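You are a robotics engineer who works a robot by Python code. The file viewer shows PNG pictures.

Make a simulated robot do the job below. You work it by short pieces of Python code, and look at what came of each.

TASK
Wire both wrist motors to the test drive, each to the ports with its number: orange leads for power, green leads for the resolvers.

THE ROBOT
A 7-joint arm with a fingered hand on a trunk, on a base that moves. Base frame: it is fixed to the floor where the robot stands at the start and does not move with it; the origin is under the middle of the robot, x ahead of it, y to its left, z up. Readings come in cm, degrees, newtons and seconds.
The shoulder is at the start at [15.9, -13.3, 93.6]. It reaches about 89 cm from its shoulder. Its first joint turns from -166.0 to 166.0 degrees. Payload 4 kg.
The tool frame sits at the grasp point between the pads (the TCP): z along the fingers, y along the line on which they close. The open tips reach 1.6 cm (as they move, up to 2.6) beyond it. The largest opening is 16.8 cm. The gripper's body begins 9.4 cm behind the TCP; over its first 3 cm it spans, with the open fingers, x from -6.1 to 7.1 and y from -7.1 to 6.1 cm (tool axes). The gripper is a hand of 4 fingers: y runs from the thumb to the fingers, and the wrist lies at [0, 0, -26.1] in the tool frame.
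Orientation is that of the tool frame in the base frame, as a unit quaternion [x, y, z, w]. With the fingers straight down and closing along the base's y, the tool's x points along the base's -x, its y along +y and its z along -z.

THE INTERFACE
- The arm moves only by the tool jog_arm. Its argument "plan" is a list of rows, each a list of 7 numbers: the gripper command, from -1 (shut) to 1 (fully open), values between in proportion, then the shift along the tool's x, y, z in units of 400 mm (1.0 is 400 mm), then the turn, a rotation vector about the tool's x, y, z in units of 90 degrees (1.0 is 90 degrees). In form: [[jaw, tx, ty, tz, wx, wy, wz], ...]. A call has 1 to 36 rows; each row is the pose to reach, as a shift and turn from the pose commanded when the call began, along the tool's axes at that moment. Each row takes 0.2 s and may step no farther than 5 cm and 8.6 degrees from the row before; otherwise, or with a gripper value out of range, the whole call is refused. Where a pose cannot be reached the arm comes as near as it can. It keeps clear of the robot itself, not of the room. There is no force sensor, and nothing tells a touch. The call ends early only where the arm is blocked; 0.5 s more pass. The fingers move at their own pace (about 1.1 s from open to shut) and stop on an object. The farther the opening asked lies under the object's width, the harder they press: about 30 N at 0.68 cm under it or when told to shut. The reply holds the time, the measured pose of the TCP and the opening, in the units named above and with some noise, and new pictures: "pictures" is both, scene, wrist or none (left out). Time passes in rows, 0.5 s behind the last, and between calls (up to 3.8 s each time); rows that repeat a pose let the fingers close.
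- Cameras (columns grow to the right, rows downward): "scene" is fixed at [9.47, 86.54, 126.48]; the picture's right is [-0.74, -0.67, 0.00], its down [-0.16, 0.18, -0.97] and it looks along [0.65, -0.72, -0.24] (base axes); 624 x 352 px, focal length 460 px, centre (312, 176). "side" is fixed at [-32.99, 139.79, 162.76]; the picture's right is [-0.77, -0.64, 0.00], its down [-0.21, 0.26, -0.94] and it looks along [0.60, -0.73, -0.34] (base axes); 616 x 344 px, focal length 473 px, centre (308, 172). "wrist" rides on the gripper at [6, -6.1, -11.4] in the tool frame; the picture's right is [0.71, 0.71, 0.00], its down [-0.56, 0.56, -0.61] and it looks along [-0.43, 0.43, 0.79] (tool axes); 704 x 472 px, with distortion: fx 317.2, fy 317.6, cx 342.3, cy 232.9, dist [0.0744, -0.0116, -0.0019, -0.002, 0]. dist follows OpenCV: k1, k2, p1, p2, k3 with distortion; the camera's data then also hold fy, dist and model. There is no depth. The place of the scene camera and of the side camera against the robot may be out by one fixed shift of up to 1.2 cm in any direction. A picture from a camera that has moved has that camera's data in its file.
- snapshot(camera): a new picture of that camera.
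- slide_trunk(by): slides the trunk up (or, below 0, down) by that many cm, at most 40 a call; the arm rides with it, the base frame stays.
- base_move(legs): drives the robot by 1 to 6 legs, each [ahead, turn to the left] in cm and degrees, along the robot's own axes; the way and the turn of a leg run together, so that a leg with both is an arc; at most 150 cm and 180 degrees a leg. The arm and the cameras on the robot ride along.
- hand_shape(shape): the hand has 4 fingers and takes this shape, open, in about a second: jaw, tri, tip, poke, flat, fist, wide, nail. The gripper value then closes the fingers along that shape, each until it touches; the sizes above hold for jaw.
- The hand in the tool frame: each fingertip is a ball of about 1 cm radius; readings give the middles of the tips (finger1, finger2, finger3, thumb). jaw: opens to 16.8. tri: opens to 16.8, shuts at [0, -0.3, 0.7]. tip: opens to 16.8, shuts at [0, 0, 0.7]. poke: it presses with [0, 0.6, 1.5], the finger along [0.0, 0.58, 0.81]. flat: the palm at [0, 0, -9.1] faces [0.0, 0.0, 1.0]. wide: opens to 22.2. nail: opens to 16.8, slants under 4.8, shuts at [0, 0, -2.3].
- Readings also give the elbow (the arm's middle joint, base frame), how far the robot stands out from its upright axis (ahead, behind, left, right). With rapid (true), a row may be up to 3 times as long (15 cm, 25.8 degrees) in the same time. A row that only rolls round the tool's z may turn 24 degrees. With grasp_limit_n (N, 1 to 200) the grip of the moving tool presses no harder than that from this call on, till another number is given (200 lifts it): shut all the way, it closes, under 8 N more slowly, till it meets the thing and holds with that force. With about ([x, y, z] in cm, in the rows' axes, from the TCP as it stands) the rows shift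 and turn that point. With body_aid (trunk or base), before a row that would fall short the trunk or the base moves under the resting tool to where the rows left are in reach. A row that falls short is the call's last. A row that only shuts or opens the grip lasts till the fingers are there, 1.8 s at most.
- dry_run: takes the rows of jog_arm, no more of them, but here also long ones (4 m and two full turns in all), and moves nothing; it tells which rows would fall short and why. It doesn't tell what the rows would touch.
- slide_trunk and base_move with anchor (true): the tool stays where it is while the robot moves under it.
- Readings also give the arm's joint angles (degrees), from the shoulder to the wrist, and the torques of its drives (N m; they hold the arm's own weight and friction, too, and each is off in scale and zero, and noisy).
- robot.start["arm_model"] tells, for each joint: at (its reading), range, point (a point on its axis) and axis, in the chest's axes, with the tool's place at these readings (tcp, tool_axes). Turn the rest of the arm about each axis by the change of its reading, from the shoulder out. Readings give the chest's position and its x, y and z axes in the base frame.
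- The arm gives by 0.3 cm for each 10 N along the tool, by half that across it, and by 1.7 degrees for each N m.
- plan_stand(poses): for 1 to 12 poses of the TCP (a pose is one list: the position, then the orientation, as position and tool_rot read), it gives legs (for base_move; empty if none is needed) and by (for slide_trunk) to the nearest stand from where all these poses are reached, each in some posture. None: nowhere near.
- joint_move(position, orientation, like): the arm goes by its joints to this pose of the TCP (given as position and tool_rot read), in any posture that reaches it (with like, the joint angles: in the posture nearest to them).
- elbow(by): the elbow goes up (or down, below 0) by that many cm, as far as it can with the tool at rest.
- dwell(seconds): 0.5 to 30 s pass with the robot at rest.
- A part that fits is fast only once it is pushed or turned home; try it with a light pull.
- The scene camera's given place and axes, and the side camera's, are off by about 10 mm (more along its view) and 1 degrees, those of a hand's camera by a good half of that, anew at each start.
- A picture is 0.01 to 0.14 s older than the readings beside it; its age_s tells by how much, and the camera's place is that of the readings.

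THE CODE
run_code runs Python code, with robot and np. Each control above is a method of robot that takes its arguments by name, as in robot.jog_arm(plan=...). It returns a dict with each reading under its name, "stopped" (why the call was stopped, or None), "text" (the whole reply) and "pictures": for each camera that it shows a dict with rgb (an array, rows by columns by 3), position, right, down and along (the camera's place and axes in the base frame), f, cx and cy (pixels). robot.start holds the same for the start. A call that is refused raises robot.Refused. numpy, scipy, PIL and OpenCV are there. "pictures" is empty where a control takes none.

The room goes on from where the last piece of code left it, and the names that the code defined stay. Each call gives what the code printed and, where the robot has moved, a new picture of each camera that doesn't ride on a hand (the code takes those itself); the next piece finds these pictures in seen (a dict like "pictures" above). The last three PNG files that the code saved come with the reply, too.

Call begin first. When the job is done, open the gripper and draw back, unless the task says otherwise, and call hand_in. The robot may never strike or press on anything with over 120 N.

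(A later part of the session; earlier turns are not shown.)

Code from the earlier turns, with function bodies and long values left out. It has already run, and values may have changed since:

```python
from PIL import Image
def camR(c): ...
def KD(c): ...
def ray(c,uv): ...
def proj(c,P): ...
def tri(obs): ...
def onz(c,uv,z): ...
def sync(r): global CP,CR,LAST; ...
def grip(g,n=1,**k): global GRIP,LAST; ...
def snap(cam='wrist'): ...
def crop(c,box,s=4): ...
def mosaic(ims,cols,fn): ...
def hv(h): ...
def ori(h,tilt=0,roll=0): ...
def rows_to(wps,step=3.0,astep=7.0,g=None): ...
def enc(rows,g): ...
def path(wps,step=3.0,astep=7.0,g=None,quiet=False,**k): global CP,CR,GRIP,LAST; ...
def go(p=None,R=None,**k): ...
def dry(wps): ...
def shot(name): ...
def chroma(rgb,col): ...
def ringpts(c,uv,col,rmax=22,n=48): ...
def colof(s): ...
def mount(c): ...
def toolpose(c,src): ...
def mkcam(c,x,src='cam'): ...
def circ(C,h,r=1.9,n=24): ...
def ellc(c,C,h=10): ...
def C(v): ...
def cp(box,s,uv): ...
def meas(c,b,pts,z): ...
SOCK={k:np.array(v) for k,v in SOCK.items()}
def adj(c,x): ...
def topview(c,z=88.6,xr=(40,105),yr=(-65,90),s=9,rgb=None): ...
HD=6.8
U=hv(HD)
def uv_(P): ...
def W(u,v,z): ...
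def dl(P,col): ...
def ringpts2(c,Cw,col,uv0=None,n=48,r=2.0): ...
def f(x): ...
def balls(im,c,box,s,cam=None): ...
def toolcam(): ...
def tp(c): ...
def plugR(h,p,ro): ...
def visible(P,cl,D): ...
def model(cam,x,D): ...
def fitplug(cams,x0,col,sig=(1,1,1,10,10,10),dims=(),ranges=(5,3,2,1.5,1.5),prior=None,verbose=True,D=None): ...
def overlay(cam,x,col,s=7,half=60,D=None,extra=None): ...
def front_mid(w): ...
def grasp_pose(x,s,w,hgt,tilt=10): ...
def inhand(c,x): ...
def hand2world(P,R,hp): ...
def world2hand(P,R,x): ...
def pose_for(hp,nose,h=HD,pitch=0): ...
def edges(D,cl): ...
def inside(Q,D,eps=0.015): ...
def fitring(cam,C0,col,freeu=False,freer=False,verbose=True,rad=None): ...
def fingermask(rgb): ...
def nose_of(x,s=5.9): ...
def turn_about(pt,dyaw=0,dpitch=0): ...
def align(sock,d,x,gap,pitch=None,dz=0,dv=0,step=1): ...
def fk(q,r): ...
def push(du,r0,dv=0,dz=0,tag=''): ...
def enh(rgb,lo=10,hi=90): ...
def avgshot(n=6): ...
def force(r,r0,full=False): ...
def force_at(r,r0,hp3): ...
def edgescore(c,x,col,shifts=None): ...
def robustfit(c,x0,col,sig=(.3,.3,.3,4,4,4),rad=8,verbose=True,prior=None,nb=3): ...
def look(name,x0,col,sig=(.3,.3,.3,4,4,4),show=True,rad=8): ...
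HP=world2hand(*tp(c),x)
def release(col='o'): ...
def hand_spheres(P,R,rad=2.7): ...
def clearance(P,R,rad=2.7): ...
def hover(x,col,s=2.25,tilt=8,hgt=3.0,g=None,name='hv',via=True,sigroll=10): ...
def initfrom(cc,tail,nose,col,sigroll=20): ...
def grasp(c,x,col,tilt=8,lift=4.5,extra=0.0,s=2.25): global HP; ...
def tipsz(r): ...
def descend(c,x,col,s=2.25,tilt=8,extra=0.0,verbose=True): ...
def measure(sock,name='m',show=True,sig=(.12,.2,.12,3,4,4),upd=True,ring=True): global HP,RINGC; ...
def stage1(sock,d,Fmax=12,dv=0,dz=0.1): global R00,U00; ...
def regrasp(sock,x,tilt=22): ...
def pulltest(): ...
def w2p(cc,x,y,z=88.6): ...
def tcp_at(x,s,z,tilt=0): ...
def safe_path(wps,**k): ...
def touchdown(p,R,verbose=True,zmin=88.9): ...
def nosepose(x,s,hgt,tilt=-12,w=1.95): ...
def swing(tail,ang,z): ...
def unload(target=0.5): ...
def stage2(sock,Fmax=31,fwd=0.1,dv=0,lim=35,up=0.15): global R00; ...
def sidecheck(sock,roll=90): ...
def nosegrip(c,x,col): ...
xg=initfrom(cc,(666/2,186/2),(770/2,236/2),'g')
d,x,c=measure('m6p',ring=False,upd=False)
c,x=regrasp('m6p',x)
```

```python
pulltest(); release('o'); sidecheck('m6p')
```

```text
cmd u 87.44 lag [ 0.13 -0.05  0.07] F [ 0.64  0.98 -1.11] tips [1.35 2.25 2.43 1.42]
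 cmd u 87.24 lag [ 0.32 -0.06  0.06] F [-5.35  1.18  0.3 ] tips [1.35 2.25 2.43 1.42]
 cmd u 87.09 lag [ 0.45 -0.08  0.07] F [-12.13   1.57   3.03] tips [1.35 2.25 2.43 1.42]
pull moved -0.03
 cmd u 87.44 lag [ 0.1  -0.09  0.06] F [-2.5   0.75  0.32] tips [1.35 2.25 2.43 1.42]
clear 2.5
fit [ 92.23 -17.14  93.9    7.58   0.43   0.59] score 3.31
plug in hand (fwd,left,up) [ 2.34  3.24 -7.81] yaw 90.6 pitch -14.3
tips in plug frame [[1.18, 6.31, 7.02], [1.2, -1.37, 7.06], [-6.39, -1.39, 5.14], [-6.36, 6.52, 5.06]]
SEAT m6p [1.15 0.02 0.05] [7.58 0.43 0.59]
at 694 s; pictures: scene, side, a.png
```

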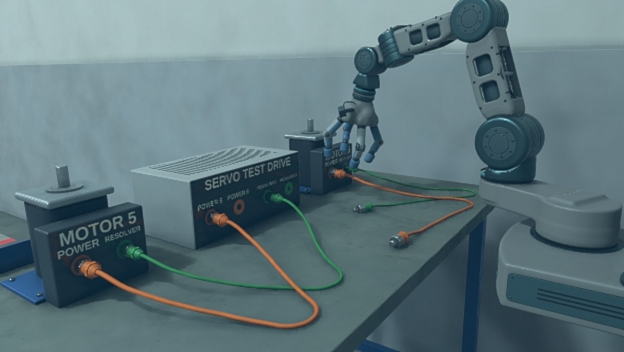

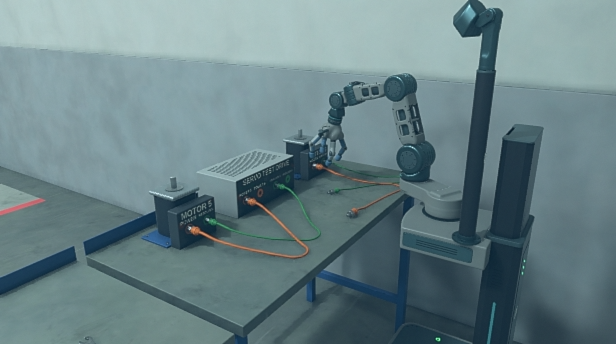

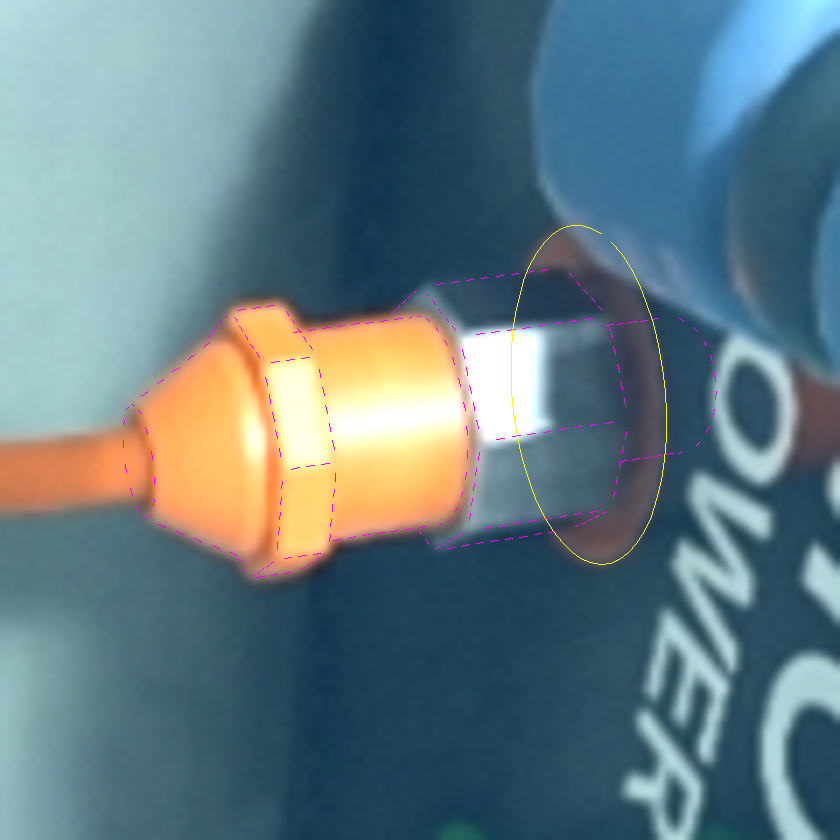

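```python
safe_path([(W(80,-23,103),ori(HD,10,40)),(W(74.5,-18,101),ori(60,7,0))],step=2,quiet=True)
c,x=hover(xg,'g',tilt=7,s=2.1)
Image.fromarray(c['rgb']).resize((1408,944)).save('b.png')
```

```text
clear 12.43
fit [75.76 -7.94 88.95 71.72 -0.52 -0.52] score 3.48
plug in hand (fwd,left,up) [ 1.32 -0.15 -3.93] yaw 0.3 pitch -7.5
tips in plug frame [[-1.59, 2.35, 2.74], [2.71, 2.23, 3.38], [2.78, -2.0, 3.3], [-1.62, -2.04, 2.84]]
[ 74.29 -16.85  88.95] [42.7, -44.3, 11.1, 118.2, -9.3, 47.2, -100.3]
at 703 s; pictures: scene, side, a.png, b.png
```

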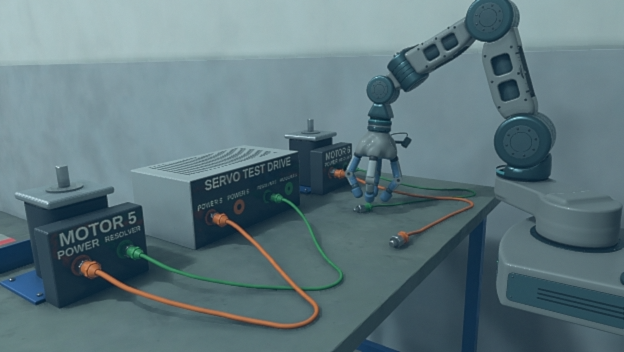

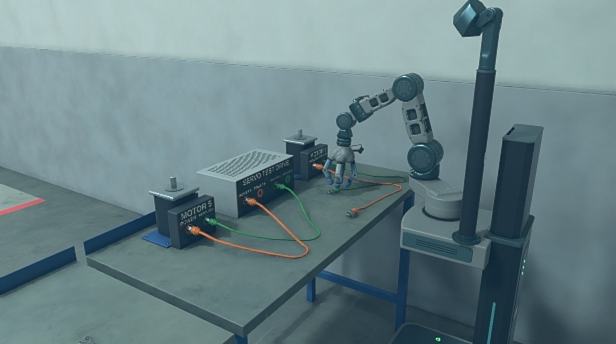

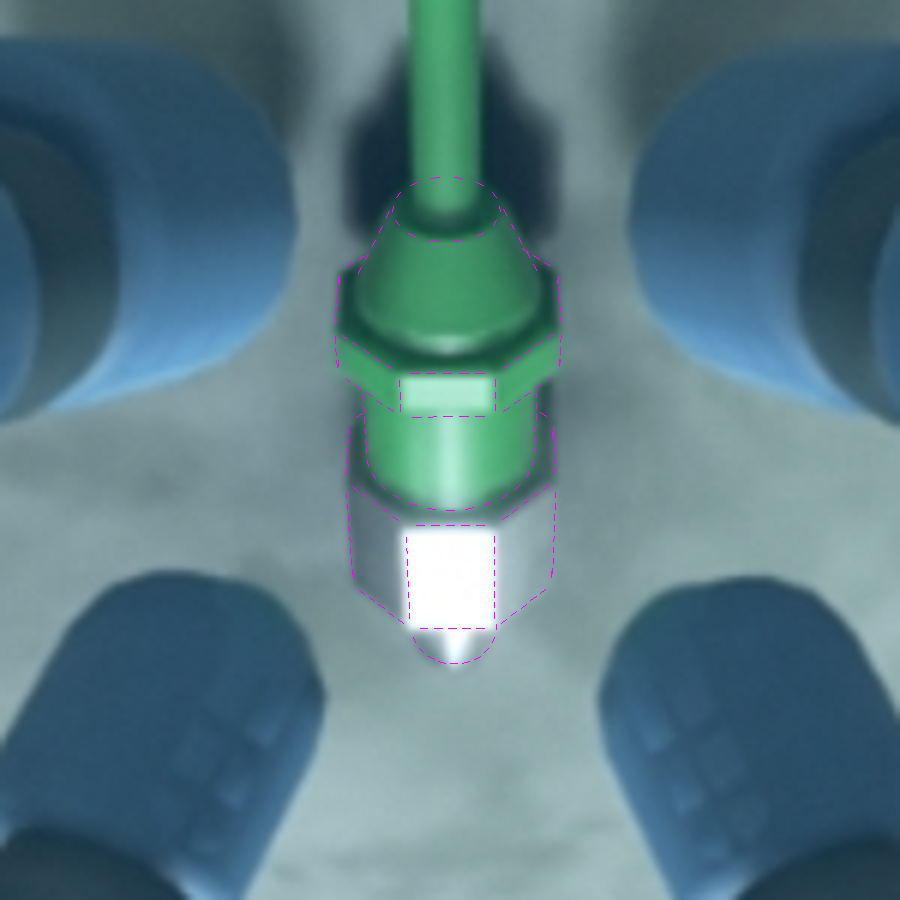

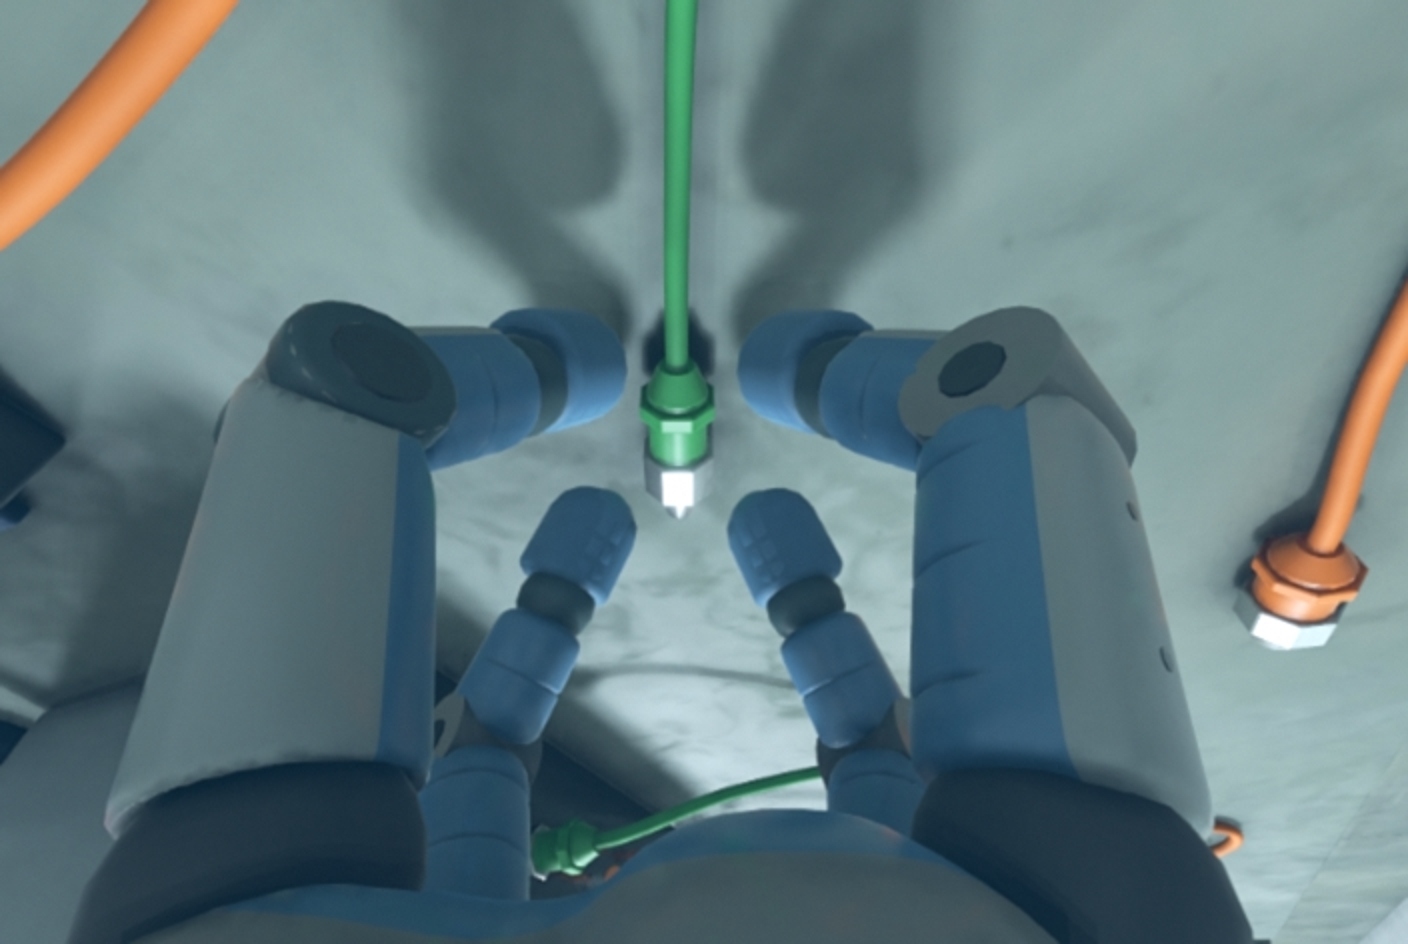

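```python
c,x=grasp(c,x,'g',tilt=7,s=2.1,lift=3.5)
```

```text
F [ 0.03  0.09 -0.59] tips z [89.38 89.99 89.94 89.51]
F [ 0.03  0.16 -0.66] tips z [89.23 89.84 89.79 89.36]
F [ 0.08  0.15 -0.77] tips z [89.13 89.74 89.69 89.26]
F [-0.03  0.11 -0.52] tips z [89.14 89.75 89.7  89.27]
F [-0.19  0.04 -2.07] tips z [89.2  89.73 89.67 89.25]
fit [75.82 -7.9  88.96 71.79 -0.34 -0.56] score 3.59
plug in hand (fwd,left,up) [ 1.89  0.03 -1.31] yaw 0.3 pitch -7.3
tips in plug frame [[-1.8, 2.2, 0.16], [2.49, 2.07, 0.7], [2.56, -2.15, 0.63], [-1.84, -2.19, 0.18]]
1.69 [[1.44, 0.02, 0.61], [-0.05, 2.17, 0.55], [-1.97, 0.07, 0.6], [0.07, -1.4, 0.68]]
fit [75.78 -8.03 92.32 70.55  0.45 -0.81] score 1.85
plug in hand (fwd,left,up) [ 1.8   0.03 -1.34] yaw -0.9 pitch -6.5
tips in plug frame [[-0.59, 0.95, 0.42], [1.96, 1.45, 0.78], [1.88, -1.39, 0.67], [-0.58, -1.02, 0.32]]
before [ 1.89  0.03 -1.31  0.28 -7.27 -0.51] after [ 1.8   0.03 -1.34 -0.88 -6.55 -0.96]
at 712 s; pictures: scene, side, a.png
```

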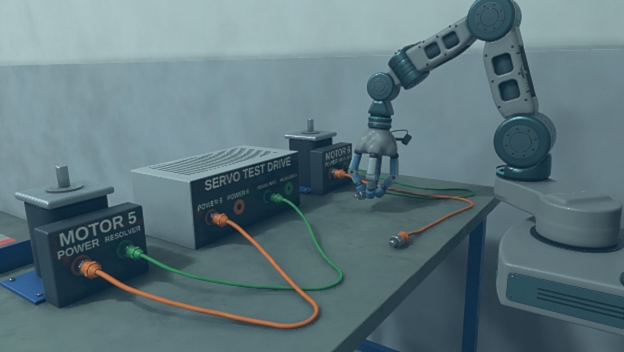

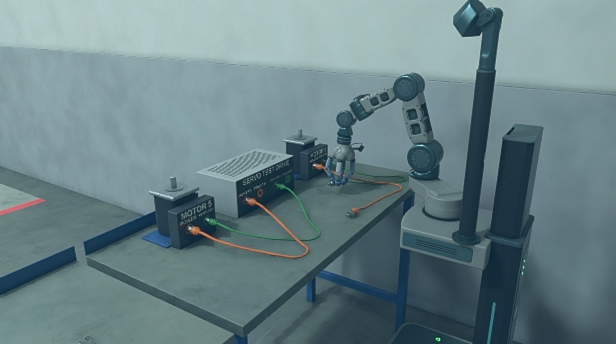

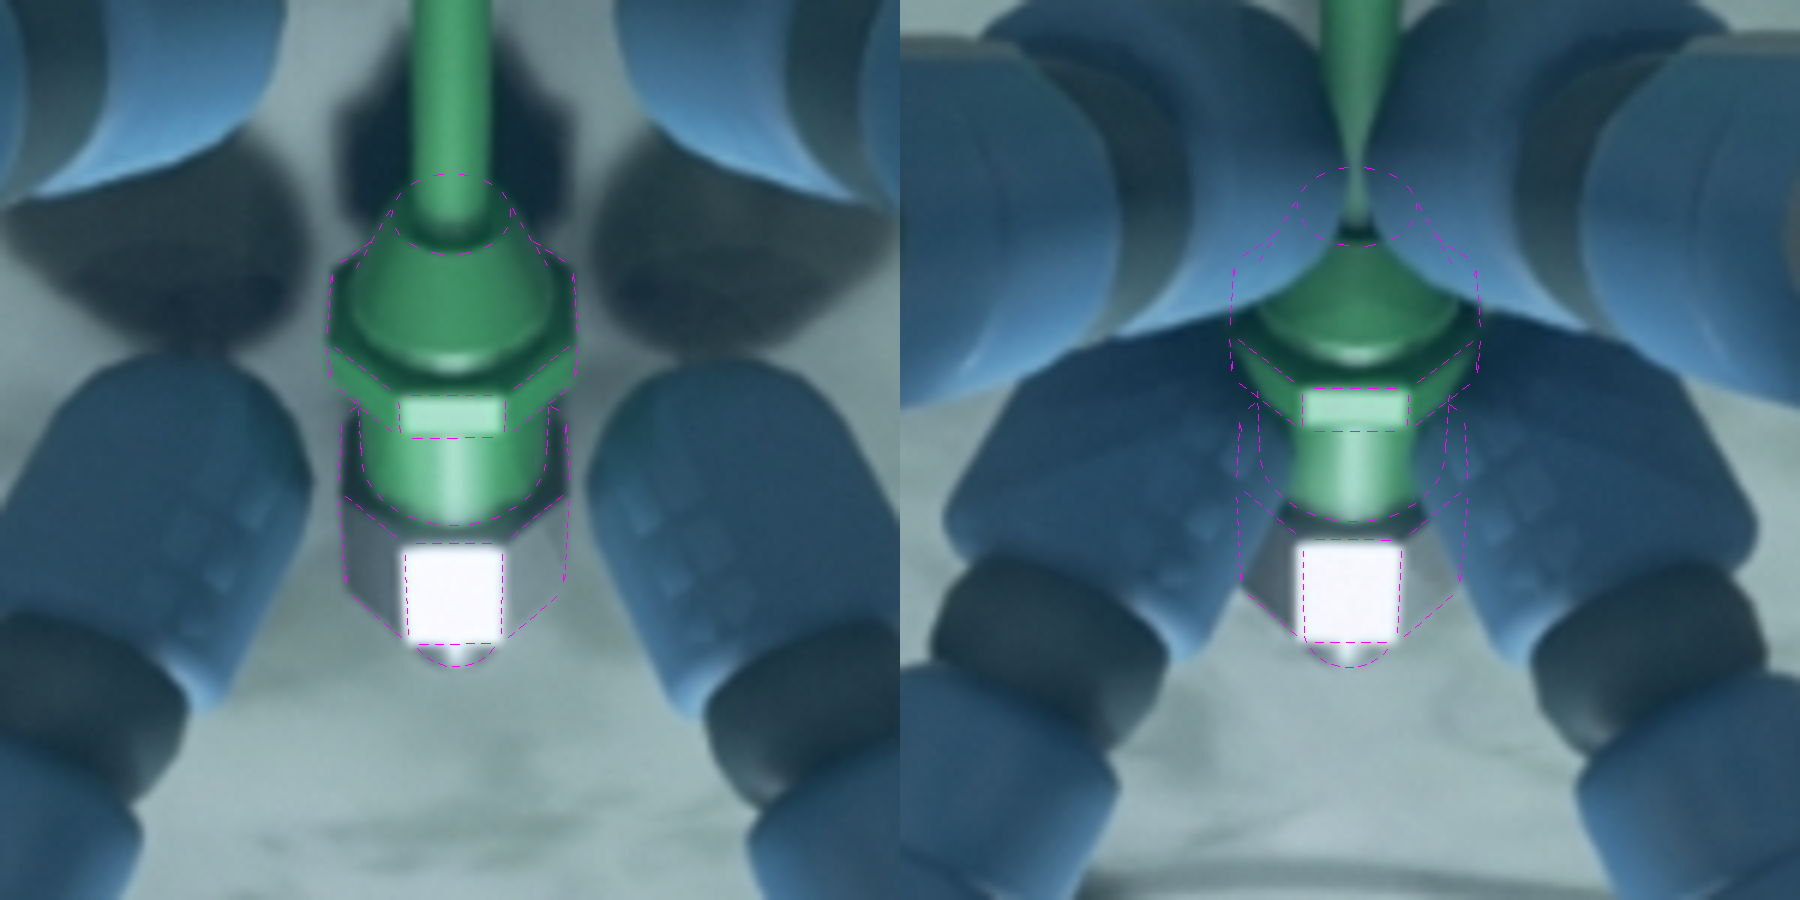

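```python
p,R=pose_for(HP,SOCK['r6']-U*2.8,pitch=3)
print(uv_(p))
wps=[(W(77,-12.5,94),ori(52,7)),(W(80.5,-8.8,94.6),ori(28,8)),(p,R)]
print([clearance(p_,R_,2.7) for p_,R_ in wps])
safe_path(wps,step=1.2,astep=4,quiet=True)
d,x,c=measure('r6'); print(LAST['joint angles'])
crop(snap('scene'),(260,130,520,290),5).save('b.png')
```

```text
[83.46 -7.53 94.69]
[np.float64(8.27), np.float64(5.39), np.float64(3.69)]
ring dv,dz,du,dr [ 0.16  0.12 -0.    0.  ] n 59 rms 0.006
nose-ring u,v,z [-2.77  0.08  0.04] yaw 0.6 pitch 4.4 | hp [ 1.78  0.01 -1.35 -0.45 -5.27 -3.27] tool-cmd [0.06 0.21 0.07]
[21.2, -38.3, 19.1, 102.6, 4.1, 49.0, -31.5]
at 717 s; pictures: scene, side, a.png, b.png
```

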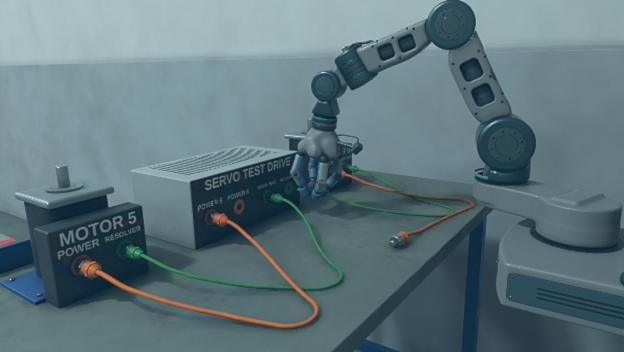

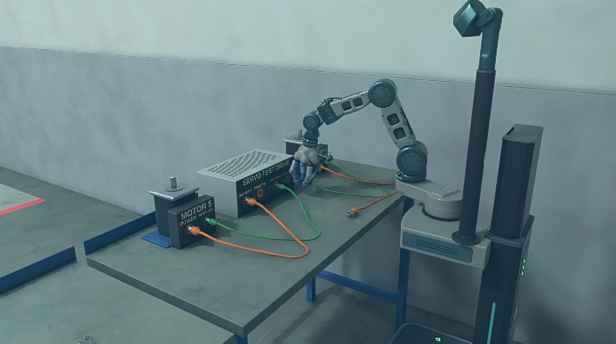

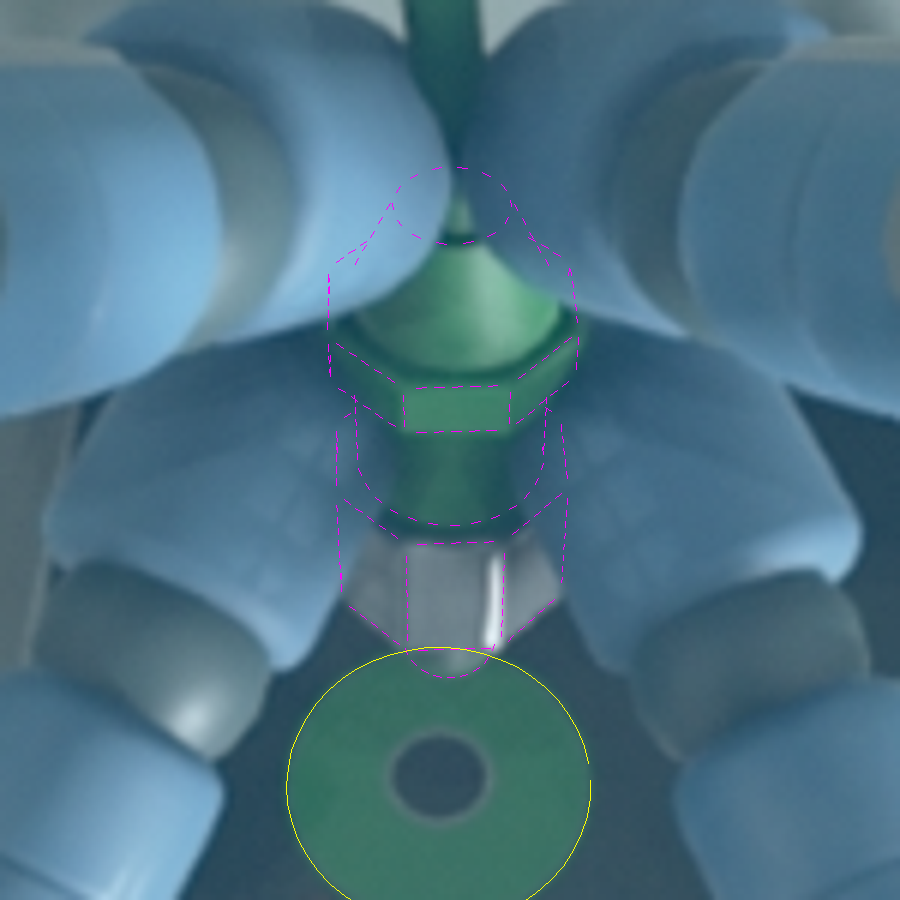

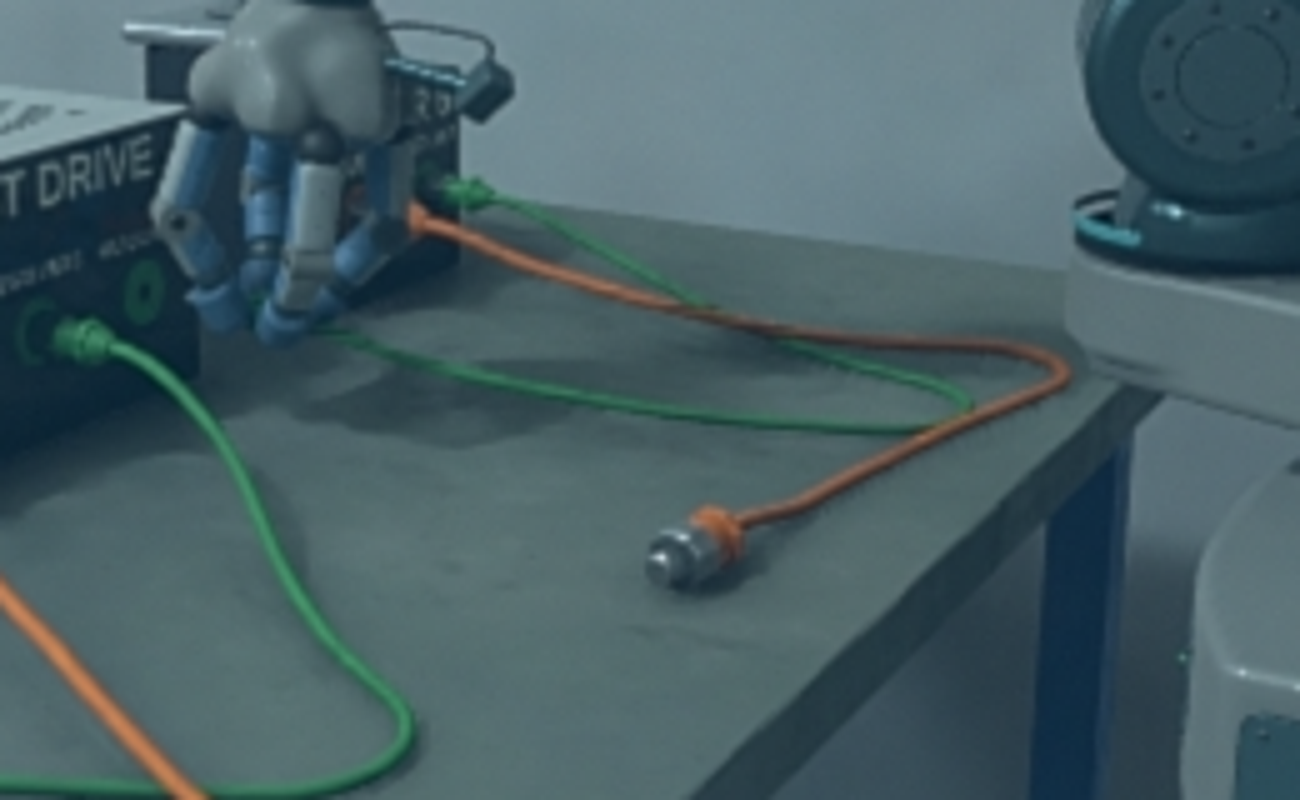

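```python
align('r6',d,x,1.2,pitch=4,dz=0.08); d,x,c=measure('r6')
```

```text
ring dv,dz,du,dr [ 0.21  0.06  0.   -0.  ] n 23 rms 0.008
nose-ring u,v,z [-1.23 -0.16  0.1 ] yaw -0.3 pitch 4.1 | hp [ 1.78  0.01 -1.34 -0.41 -4.96 -3.14] tool-cmd [0.04 0.15 0.03]
at 718 s; pictures: scene, side, a.png
```

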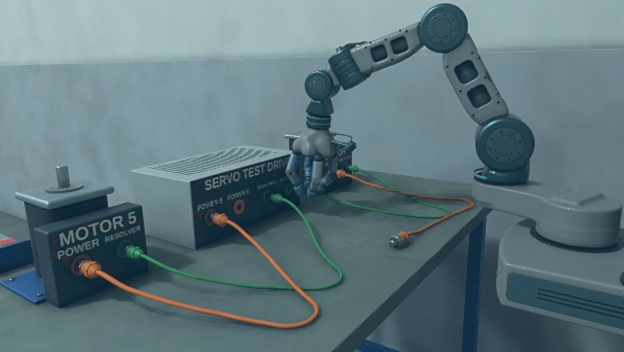

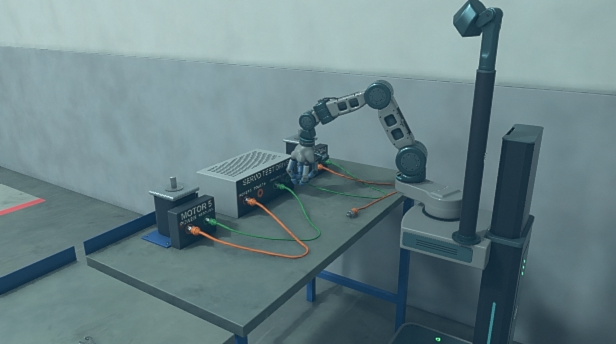

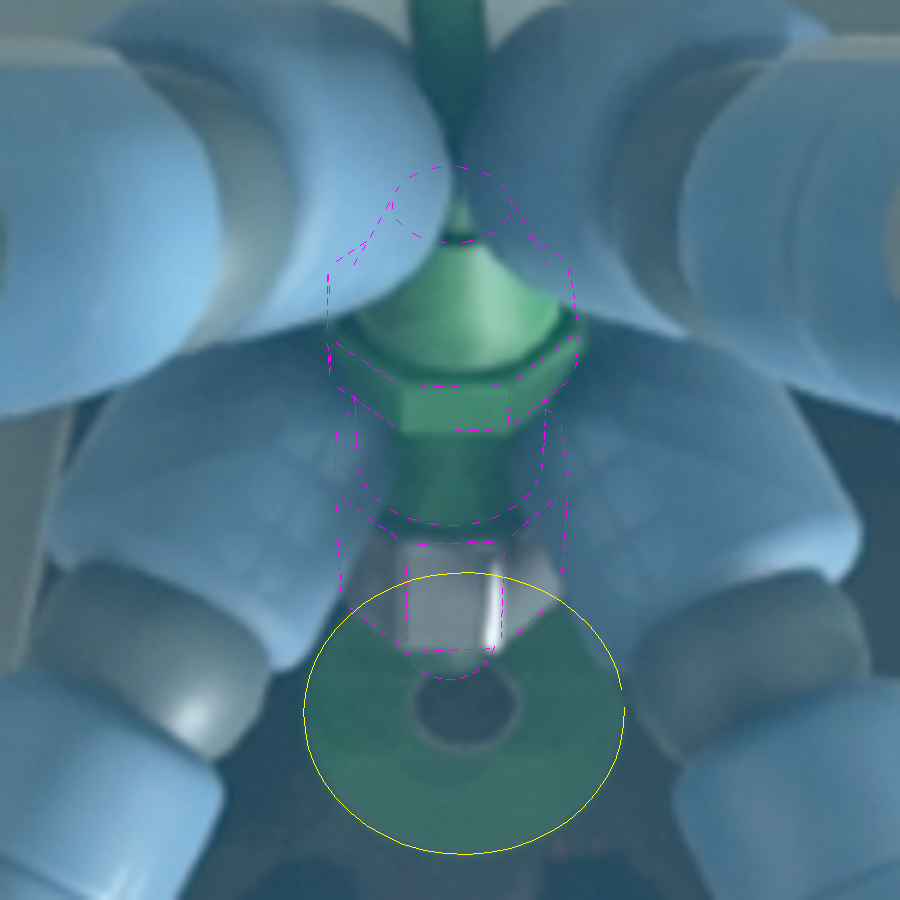

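```python
go(CP+W(0.2,0.14,0),quiet=True); d,x,c=measure('r6')
if abs(d[1])<0.1 and abs(d[2]-0.1)<0.15:
    r=stage1('r6',d,Fmax=11,dz=0.1)
    d,x,c=measure('r6',ring=False,upd=False)
```

```text
ring dv,dz,du,dr [ 0.19  0.02 -0.    0.  ] n 24 rms 0.006
nose-ring u,v,z [-0.99 -0.    0.06] yaw -0.3 pitch 4.1 | hp [ 1.77  0.01 -1.34 -0.41 -4.99 -2.74] tool-cmd [ 0.09  0.14 -0.05]
 cmd u 85.91 lag [-0.01 -0.06  0.01] F [ 0.52 -0.16  0.06] tips [1.44 2.17 1.97 1.4 ]
 cmd u 86.08 lag [ 0.04 -0.18  0.02] F [-0.24  0.11 -0.06] tips [1.44 2.17 1.97 1.4 ]
      depth -0.08
 cmd u 86.25 lag [ 0.07 -0.01 -0.03] F [-0.25 -0.21  0.07] tips [1.44 2.17 1.97 1.4 ]
      depth 0.12
 cmd u 86.42 lag [-0.01  0.01 -0.03] F [ 0.13  0.05 -0.11] tips [1.44 2.17 1.97 1.4 ]
      depth 0.21
 cmd u 86.59 lag [ 0.08 -0.03 -0.05] F [1.62 0.33 0.37] tips [1.44 2.17 1.97 1.4 ]
      depth 0.47
 cmd u 86.76 lag [-0.1  -0.03 -0.06] F [2.14 0.04 1.04] tips [1.44 2.17 1.97 1.4 ]
      depth 0.46
 cmd u 86.93 lag [-0.11  0.09  0.05] F [5.57 0.28 0.19] tips [1.44 2.17 1.97 1.4 ]
      depth 0.62
 cmd u 87.10 lag [-0.13 -0.03 -0.09] F [ 8.18  0.05 -0.27] tips [1.44 2.17 1.97 1.4 ]
      depth 0.77
 cmd u 87.27 lag [-0.08 -0.   -0.12] F [ 7.57  0.41 -0.52] tips [1.44 2.17 1.97 1.4 ]
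      depth 0.99
 cmd u 87.44 lag [-0.25 -0.02 -0.05] F [10.8   0.57 -1.16] tips [1.44 2.04 1.97 1.4 ]
      depth 0.99
 cmd u 87.61 lag [-0.31  0.02 -0.04] F [15.09  0.9  -2.63] tips [1.44 2.04 1.97 1.4 ]
      depth 1.10
nose-ring u,v,z [0.99 0.21 0.08] yaw -1.0 pitch 3.0 | hp [ 1.73  0.   -1.38 -1.14 -5.61 -1.24] tool-cmd [-0.28  0.2   0.04]
at 725 s; pictures: scene, side, a.png
```

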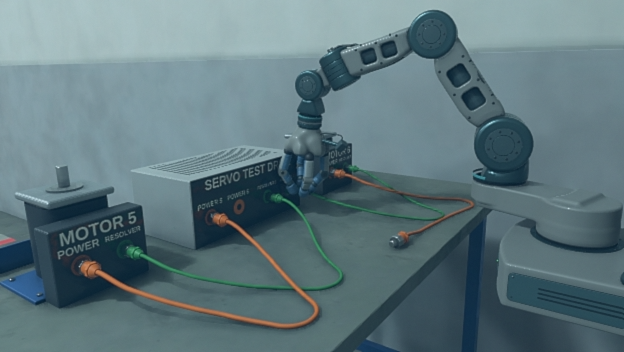

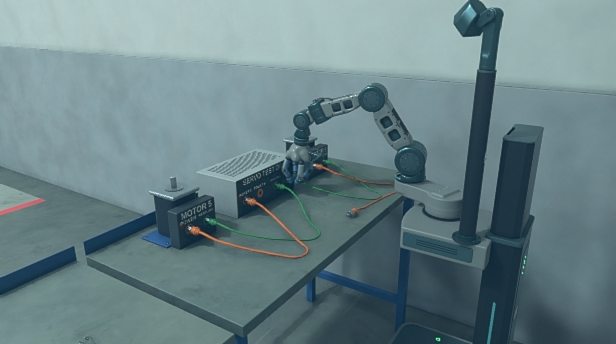

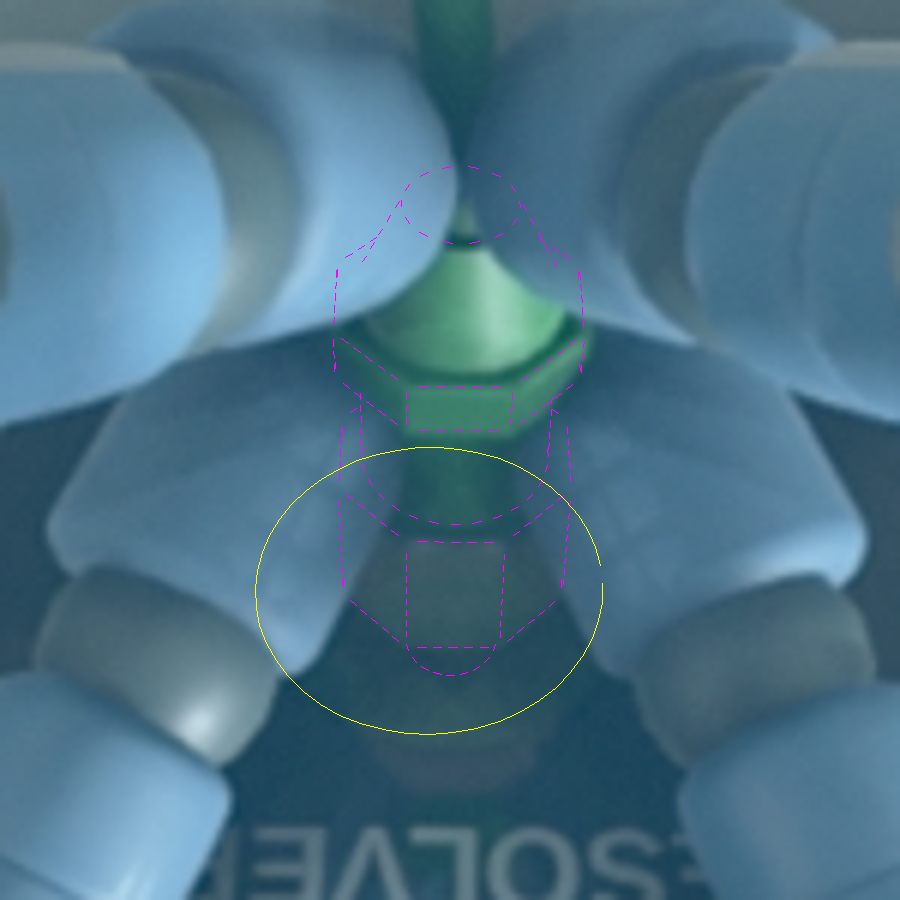

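```python
c,x=regrasp('r6',x)
print(world2hand(*tp(c),x))
```

```text
cmd u 87.07 lag [ 0.2   0.03 -0.02] F [-1.06  0.22  2.22] tips [1.44 2.09 1.97 1.4 ]
 cmd u 87.13 lag [ 0.14  0.03 -0.02] F [-2.49  0.28  2.24] tips [1.44 2.09 1.97 1.4 ]
 cmd u 87.24 lag [ 0.03  0.03 -0.03] F [-0.92  0.4   1.71] tips [1.44 2.09 1.97 1.4 ]
fit [89.02  3.45 94.04  6.17  5.49 -0.66] score 2.20
plug in hand (fwd,left,up) [ 1.77 -0.03 -1.21] yaw -0.7 pitch -3.8
tips in plug frame [[-1.91, 2.3, 0.29], [2.79, 2.42, 0.63], [2.85, -2.4, 0.53], [-1.82, -2.45, 0.17]]
after release [0.54 0.31 0.53]
clear 1.08 0.71
fit [88.96  3.28 93.96  6.15  1.75 -1.23] score 2.17
plug in hand (fwd,left,up) [ 1.95  0.07 -1.73] yaw -0.5 pitch -20.1
tips in plug frame [[-2.15, 2.23, -0.46], [2.26, 2.31, 1.21], [2.43, -2.43, 1.01], [-2.06, -2.52, -0.59]]
[0.48 0.15 0.21]
fit [89.03  3.32 94.1   6.07  1.35 -0.78] score 2.06
plug in hand (fwd,left,up) [ 1.79 -0.04 -0.9 ] yaw -0.7 pitch -20.8
tips in plug frame [[-1.71, 2.34, -1.24], [2.68, 2.42, 0.49], [2.86, -2.32, 0.3], [-1.6, -2.41, -1.36]]
[0.55 0.17 0.33]
[  1.79  -0.04  -0.9   -0.66 -20.79  -1.03]
at 733 s; pictures: scene, side, a.png
```

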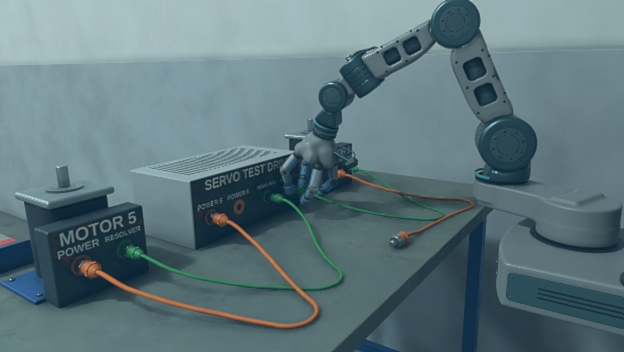

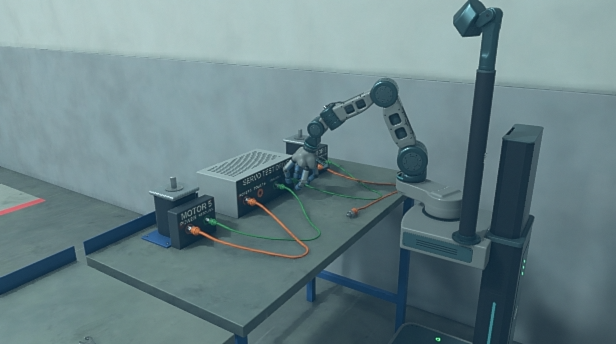

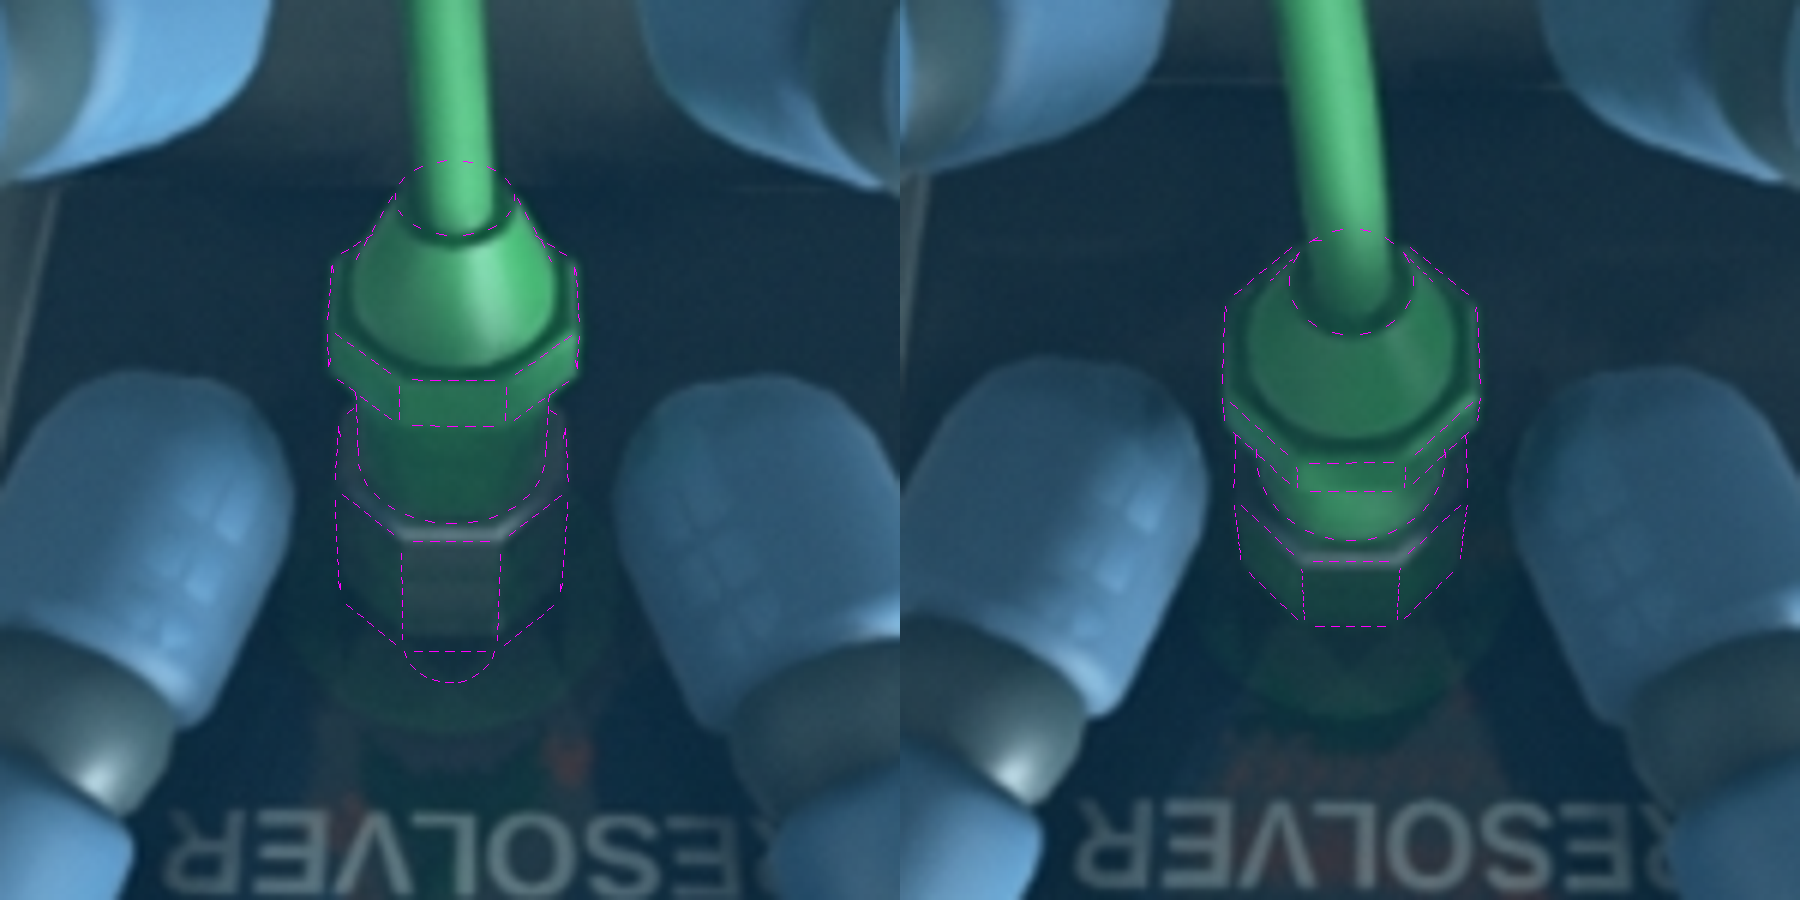

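```python
r=stage2('r6',fwd=0.05,dv=-0.03,up=0.08,Fmax=29)
```

```text
2.86 [[2.29, -0.03, 0.57], [0.04, 2.44, 0.72], [-2.45, 0.08, 0.71], [-0.02, -2.29, 0.56]] [-1.18  0.3  -0.33]
 cmd u 87.03 lag [0.06 0.   0.12] F [0.57 0.99 0.1 ] tips [2.29 2.44 2.22 2.29]
2.48 [[1.26, -0.04, 0.31], [0.01, 1.97, 0.47], [-2.08, 0.02, 0.58], [-0.04, -1.45, 0.3]] [-3.21  1.44  0.02]
 cmd u 87.23 lag [-0.07 -0.07  0.08] F [ 1.79  1.9  -1.2 ] tips [1.26 1.97 2.08 1.45]
      moved 0.42
 cmd u 87.43 lag [-0.25 -0.07  0.12] F [11.03  2.54 -3.16] tips [1.42 1.97 2.02 1.45]
      moved 0.44
 cmd u 87.63 lag [-0.45  0.05  0.13] F [15.47  2.43 -4.31] tips [1.42 1.97 2.02 1.45]
      moved 0.45
 cmd u 87.83 lag [-0.6   0.07  0.12] F [17.37  2.79 -4.44] tips [1.42 1.97 2.02 1.45]
      moved 0.50
 cmd u 88.03 lag [-0.68  0.    0.11] F [21.31  3.1  -6.58] tips [1.42 1.97 2.02 1.45]
      moved 0.61
 cmd u 88.23 lag [-0.44 -0.07  0.05] F [18.85  2.38 -5.67] tips [1.42 1.97 2.02 1.45]
      moved 1.06
 cmd u 88.43 lag [-0.63 -0.06  0.06] F [22.73  2.83 -5.9 ] tips [1.42 1.97 2.02 1.45]
      moved 1.07
 cmd u 88.63 lag [-0.82 -0.05  0.05] F [29.91  3.3  -7.58] tips [1.42 1.97 2.02 1.45]
      moved 1.08
at 740 s; pictures: scene, side
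```

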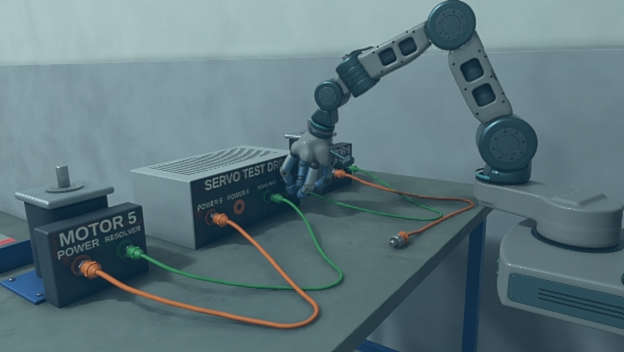

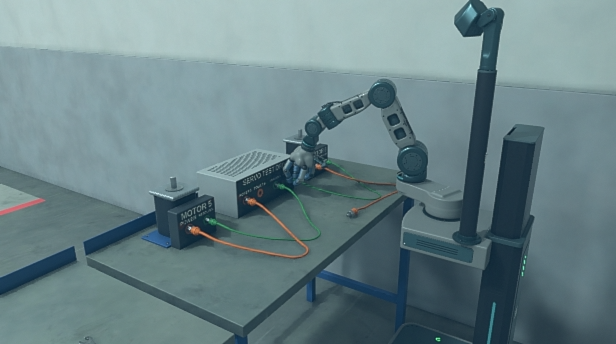

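```python
pulltest(); release('g'); sidecheck('r6')
```

```text
cmd u 87.54 lag [ 0.22 -0.05  0.05] F [-3.23  1.81  1.02] tips [1.42 1.97 2.02 1.45]
 cmd u 87.68 lag [ 0.09 -0.05  0.05] F [ 1.55  2.04 -0.76] tips [1.42 1.97 2.02 1.45]
 cmd u 87.48 lag [ 0.28 -0.05  0.05] F [-3.73  1.78  1.18] tips [1.42 1.97 2.02 1.45]
 cmd u 87.33 lag [ 0.42 -0.05  0.06] F [-8.12  1.6   2.05] tips [1.42 1.97 2.02 1.45]
pull moved -0.02
 cmd u 87.68 lag [ 0.08 -0.05  0.06] F [-1.16  1.52 -0.01] tips [1.42 1.97 2.02 1.45]
clear 2.4
fit [89.85  3.3  94.14  8.05  2.86 -0.02] score 2.77
plug in hand (fwd,left,up) [ 2.09  3.37 -7.57] yaw 91.4 pitch -12.0
tips in plug frame [[1.6, 6.15, 6.82], [1.26, -1.76, 6.79], [-6.29, -1.57, 5.24], [-6.13, 6.29, 5.11]]
SEAT r6 [1.35 0.18 0.46] [ 8.05  2.86 -0.02]
at 750 s; pictures: scene, side, a.png
```

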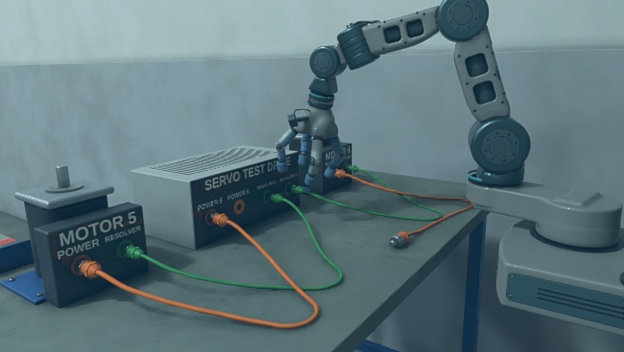

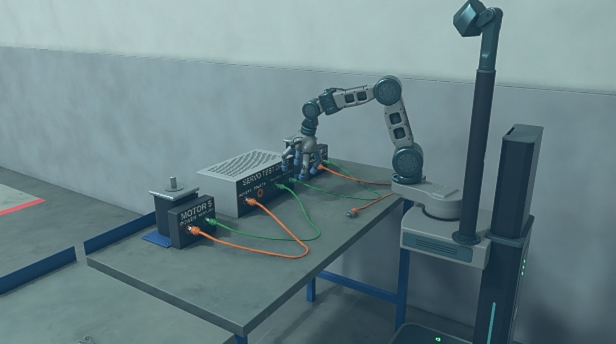

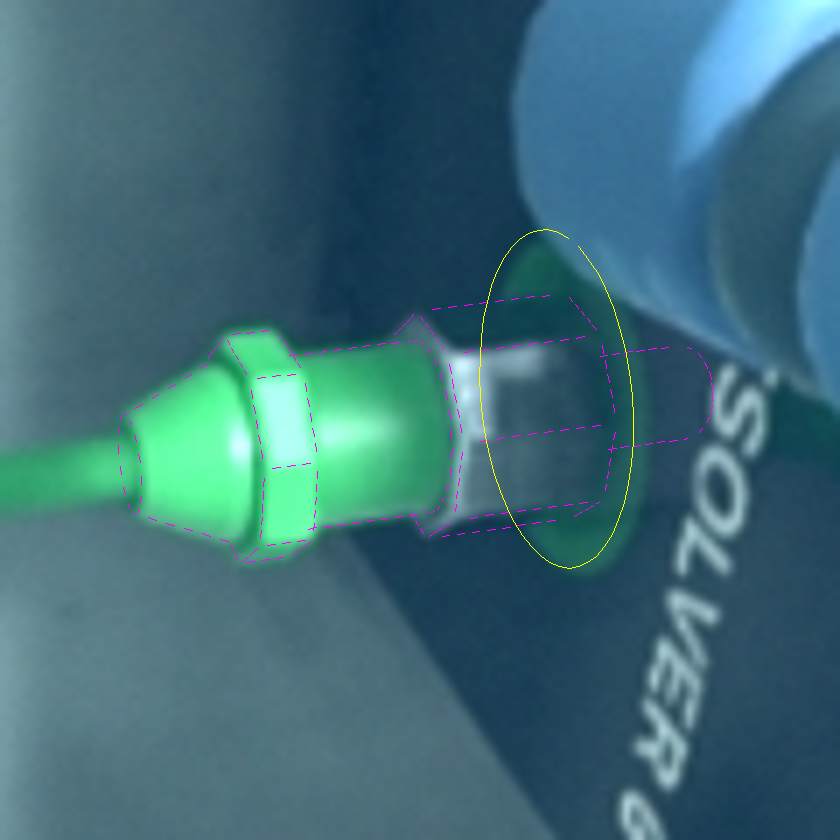

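```python
safe_path([(W(80,-6,105),ori(HD,8,45)),(W(75,-7,108),ori(40,0,0))],step=2,quiet=True)
r=robot.base_move(legs=[[-14,0]]); sync(r); print(r['text'])
r=robot.hand_shape(shape='wide'); GRIP=1.0
safe_path([(W(59,-10,107),ori(92,0,0))],step=2.2,quiet=True)
c=shot('sv3'); cc=C(c)
Image.fromarray(c['rgb']).resize((1408,944)).save('a.png')
print(LAST['joint angles'])
```

```text
t: 756.2
position: [61.46, 0.17, 108.07]
tool_rot: [0.044, 0.999, 0.0, 0.0]
finger_gap: 9.21
shape: jaw
fingertips: [[5.65, -0.03, 0.71], [-0.06, 5.45, 0.72], [-5.5, -0.02, 0.67], [0.03, -5.61, 0.77]]
joint angles: [21.9, -41.6, 4.9, 93.3, 0.1, 81.8, -58.0]
joint torques: [-0.22, 0.73, -6.78, -5.27, 0.18, -0.13, -0.08]
elbow: [35.91, -13.03, 134.83]
trunk travel left (down, up): [-57.2, 1.8]
robot x, y, heading: [8.54, -12.67, 7.5]
stands out: [63.1, 26.1, 26.7, 26.7]
chest position: [8.5, -12.4, 108.78]
chest axes: [[0.9915, 0.1299, 0.0005], [-0.1299, 0.9915, 0.0], [-0.0005, 0.0, 1.0]]
[30.7, -49.6, 2.6, 98.1, -0.9, 79.2, -109.7]
at 759 s; pictures: scene, side, a.png
```

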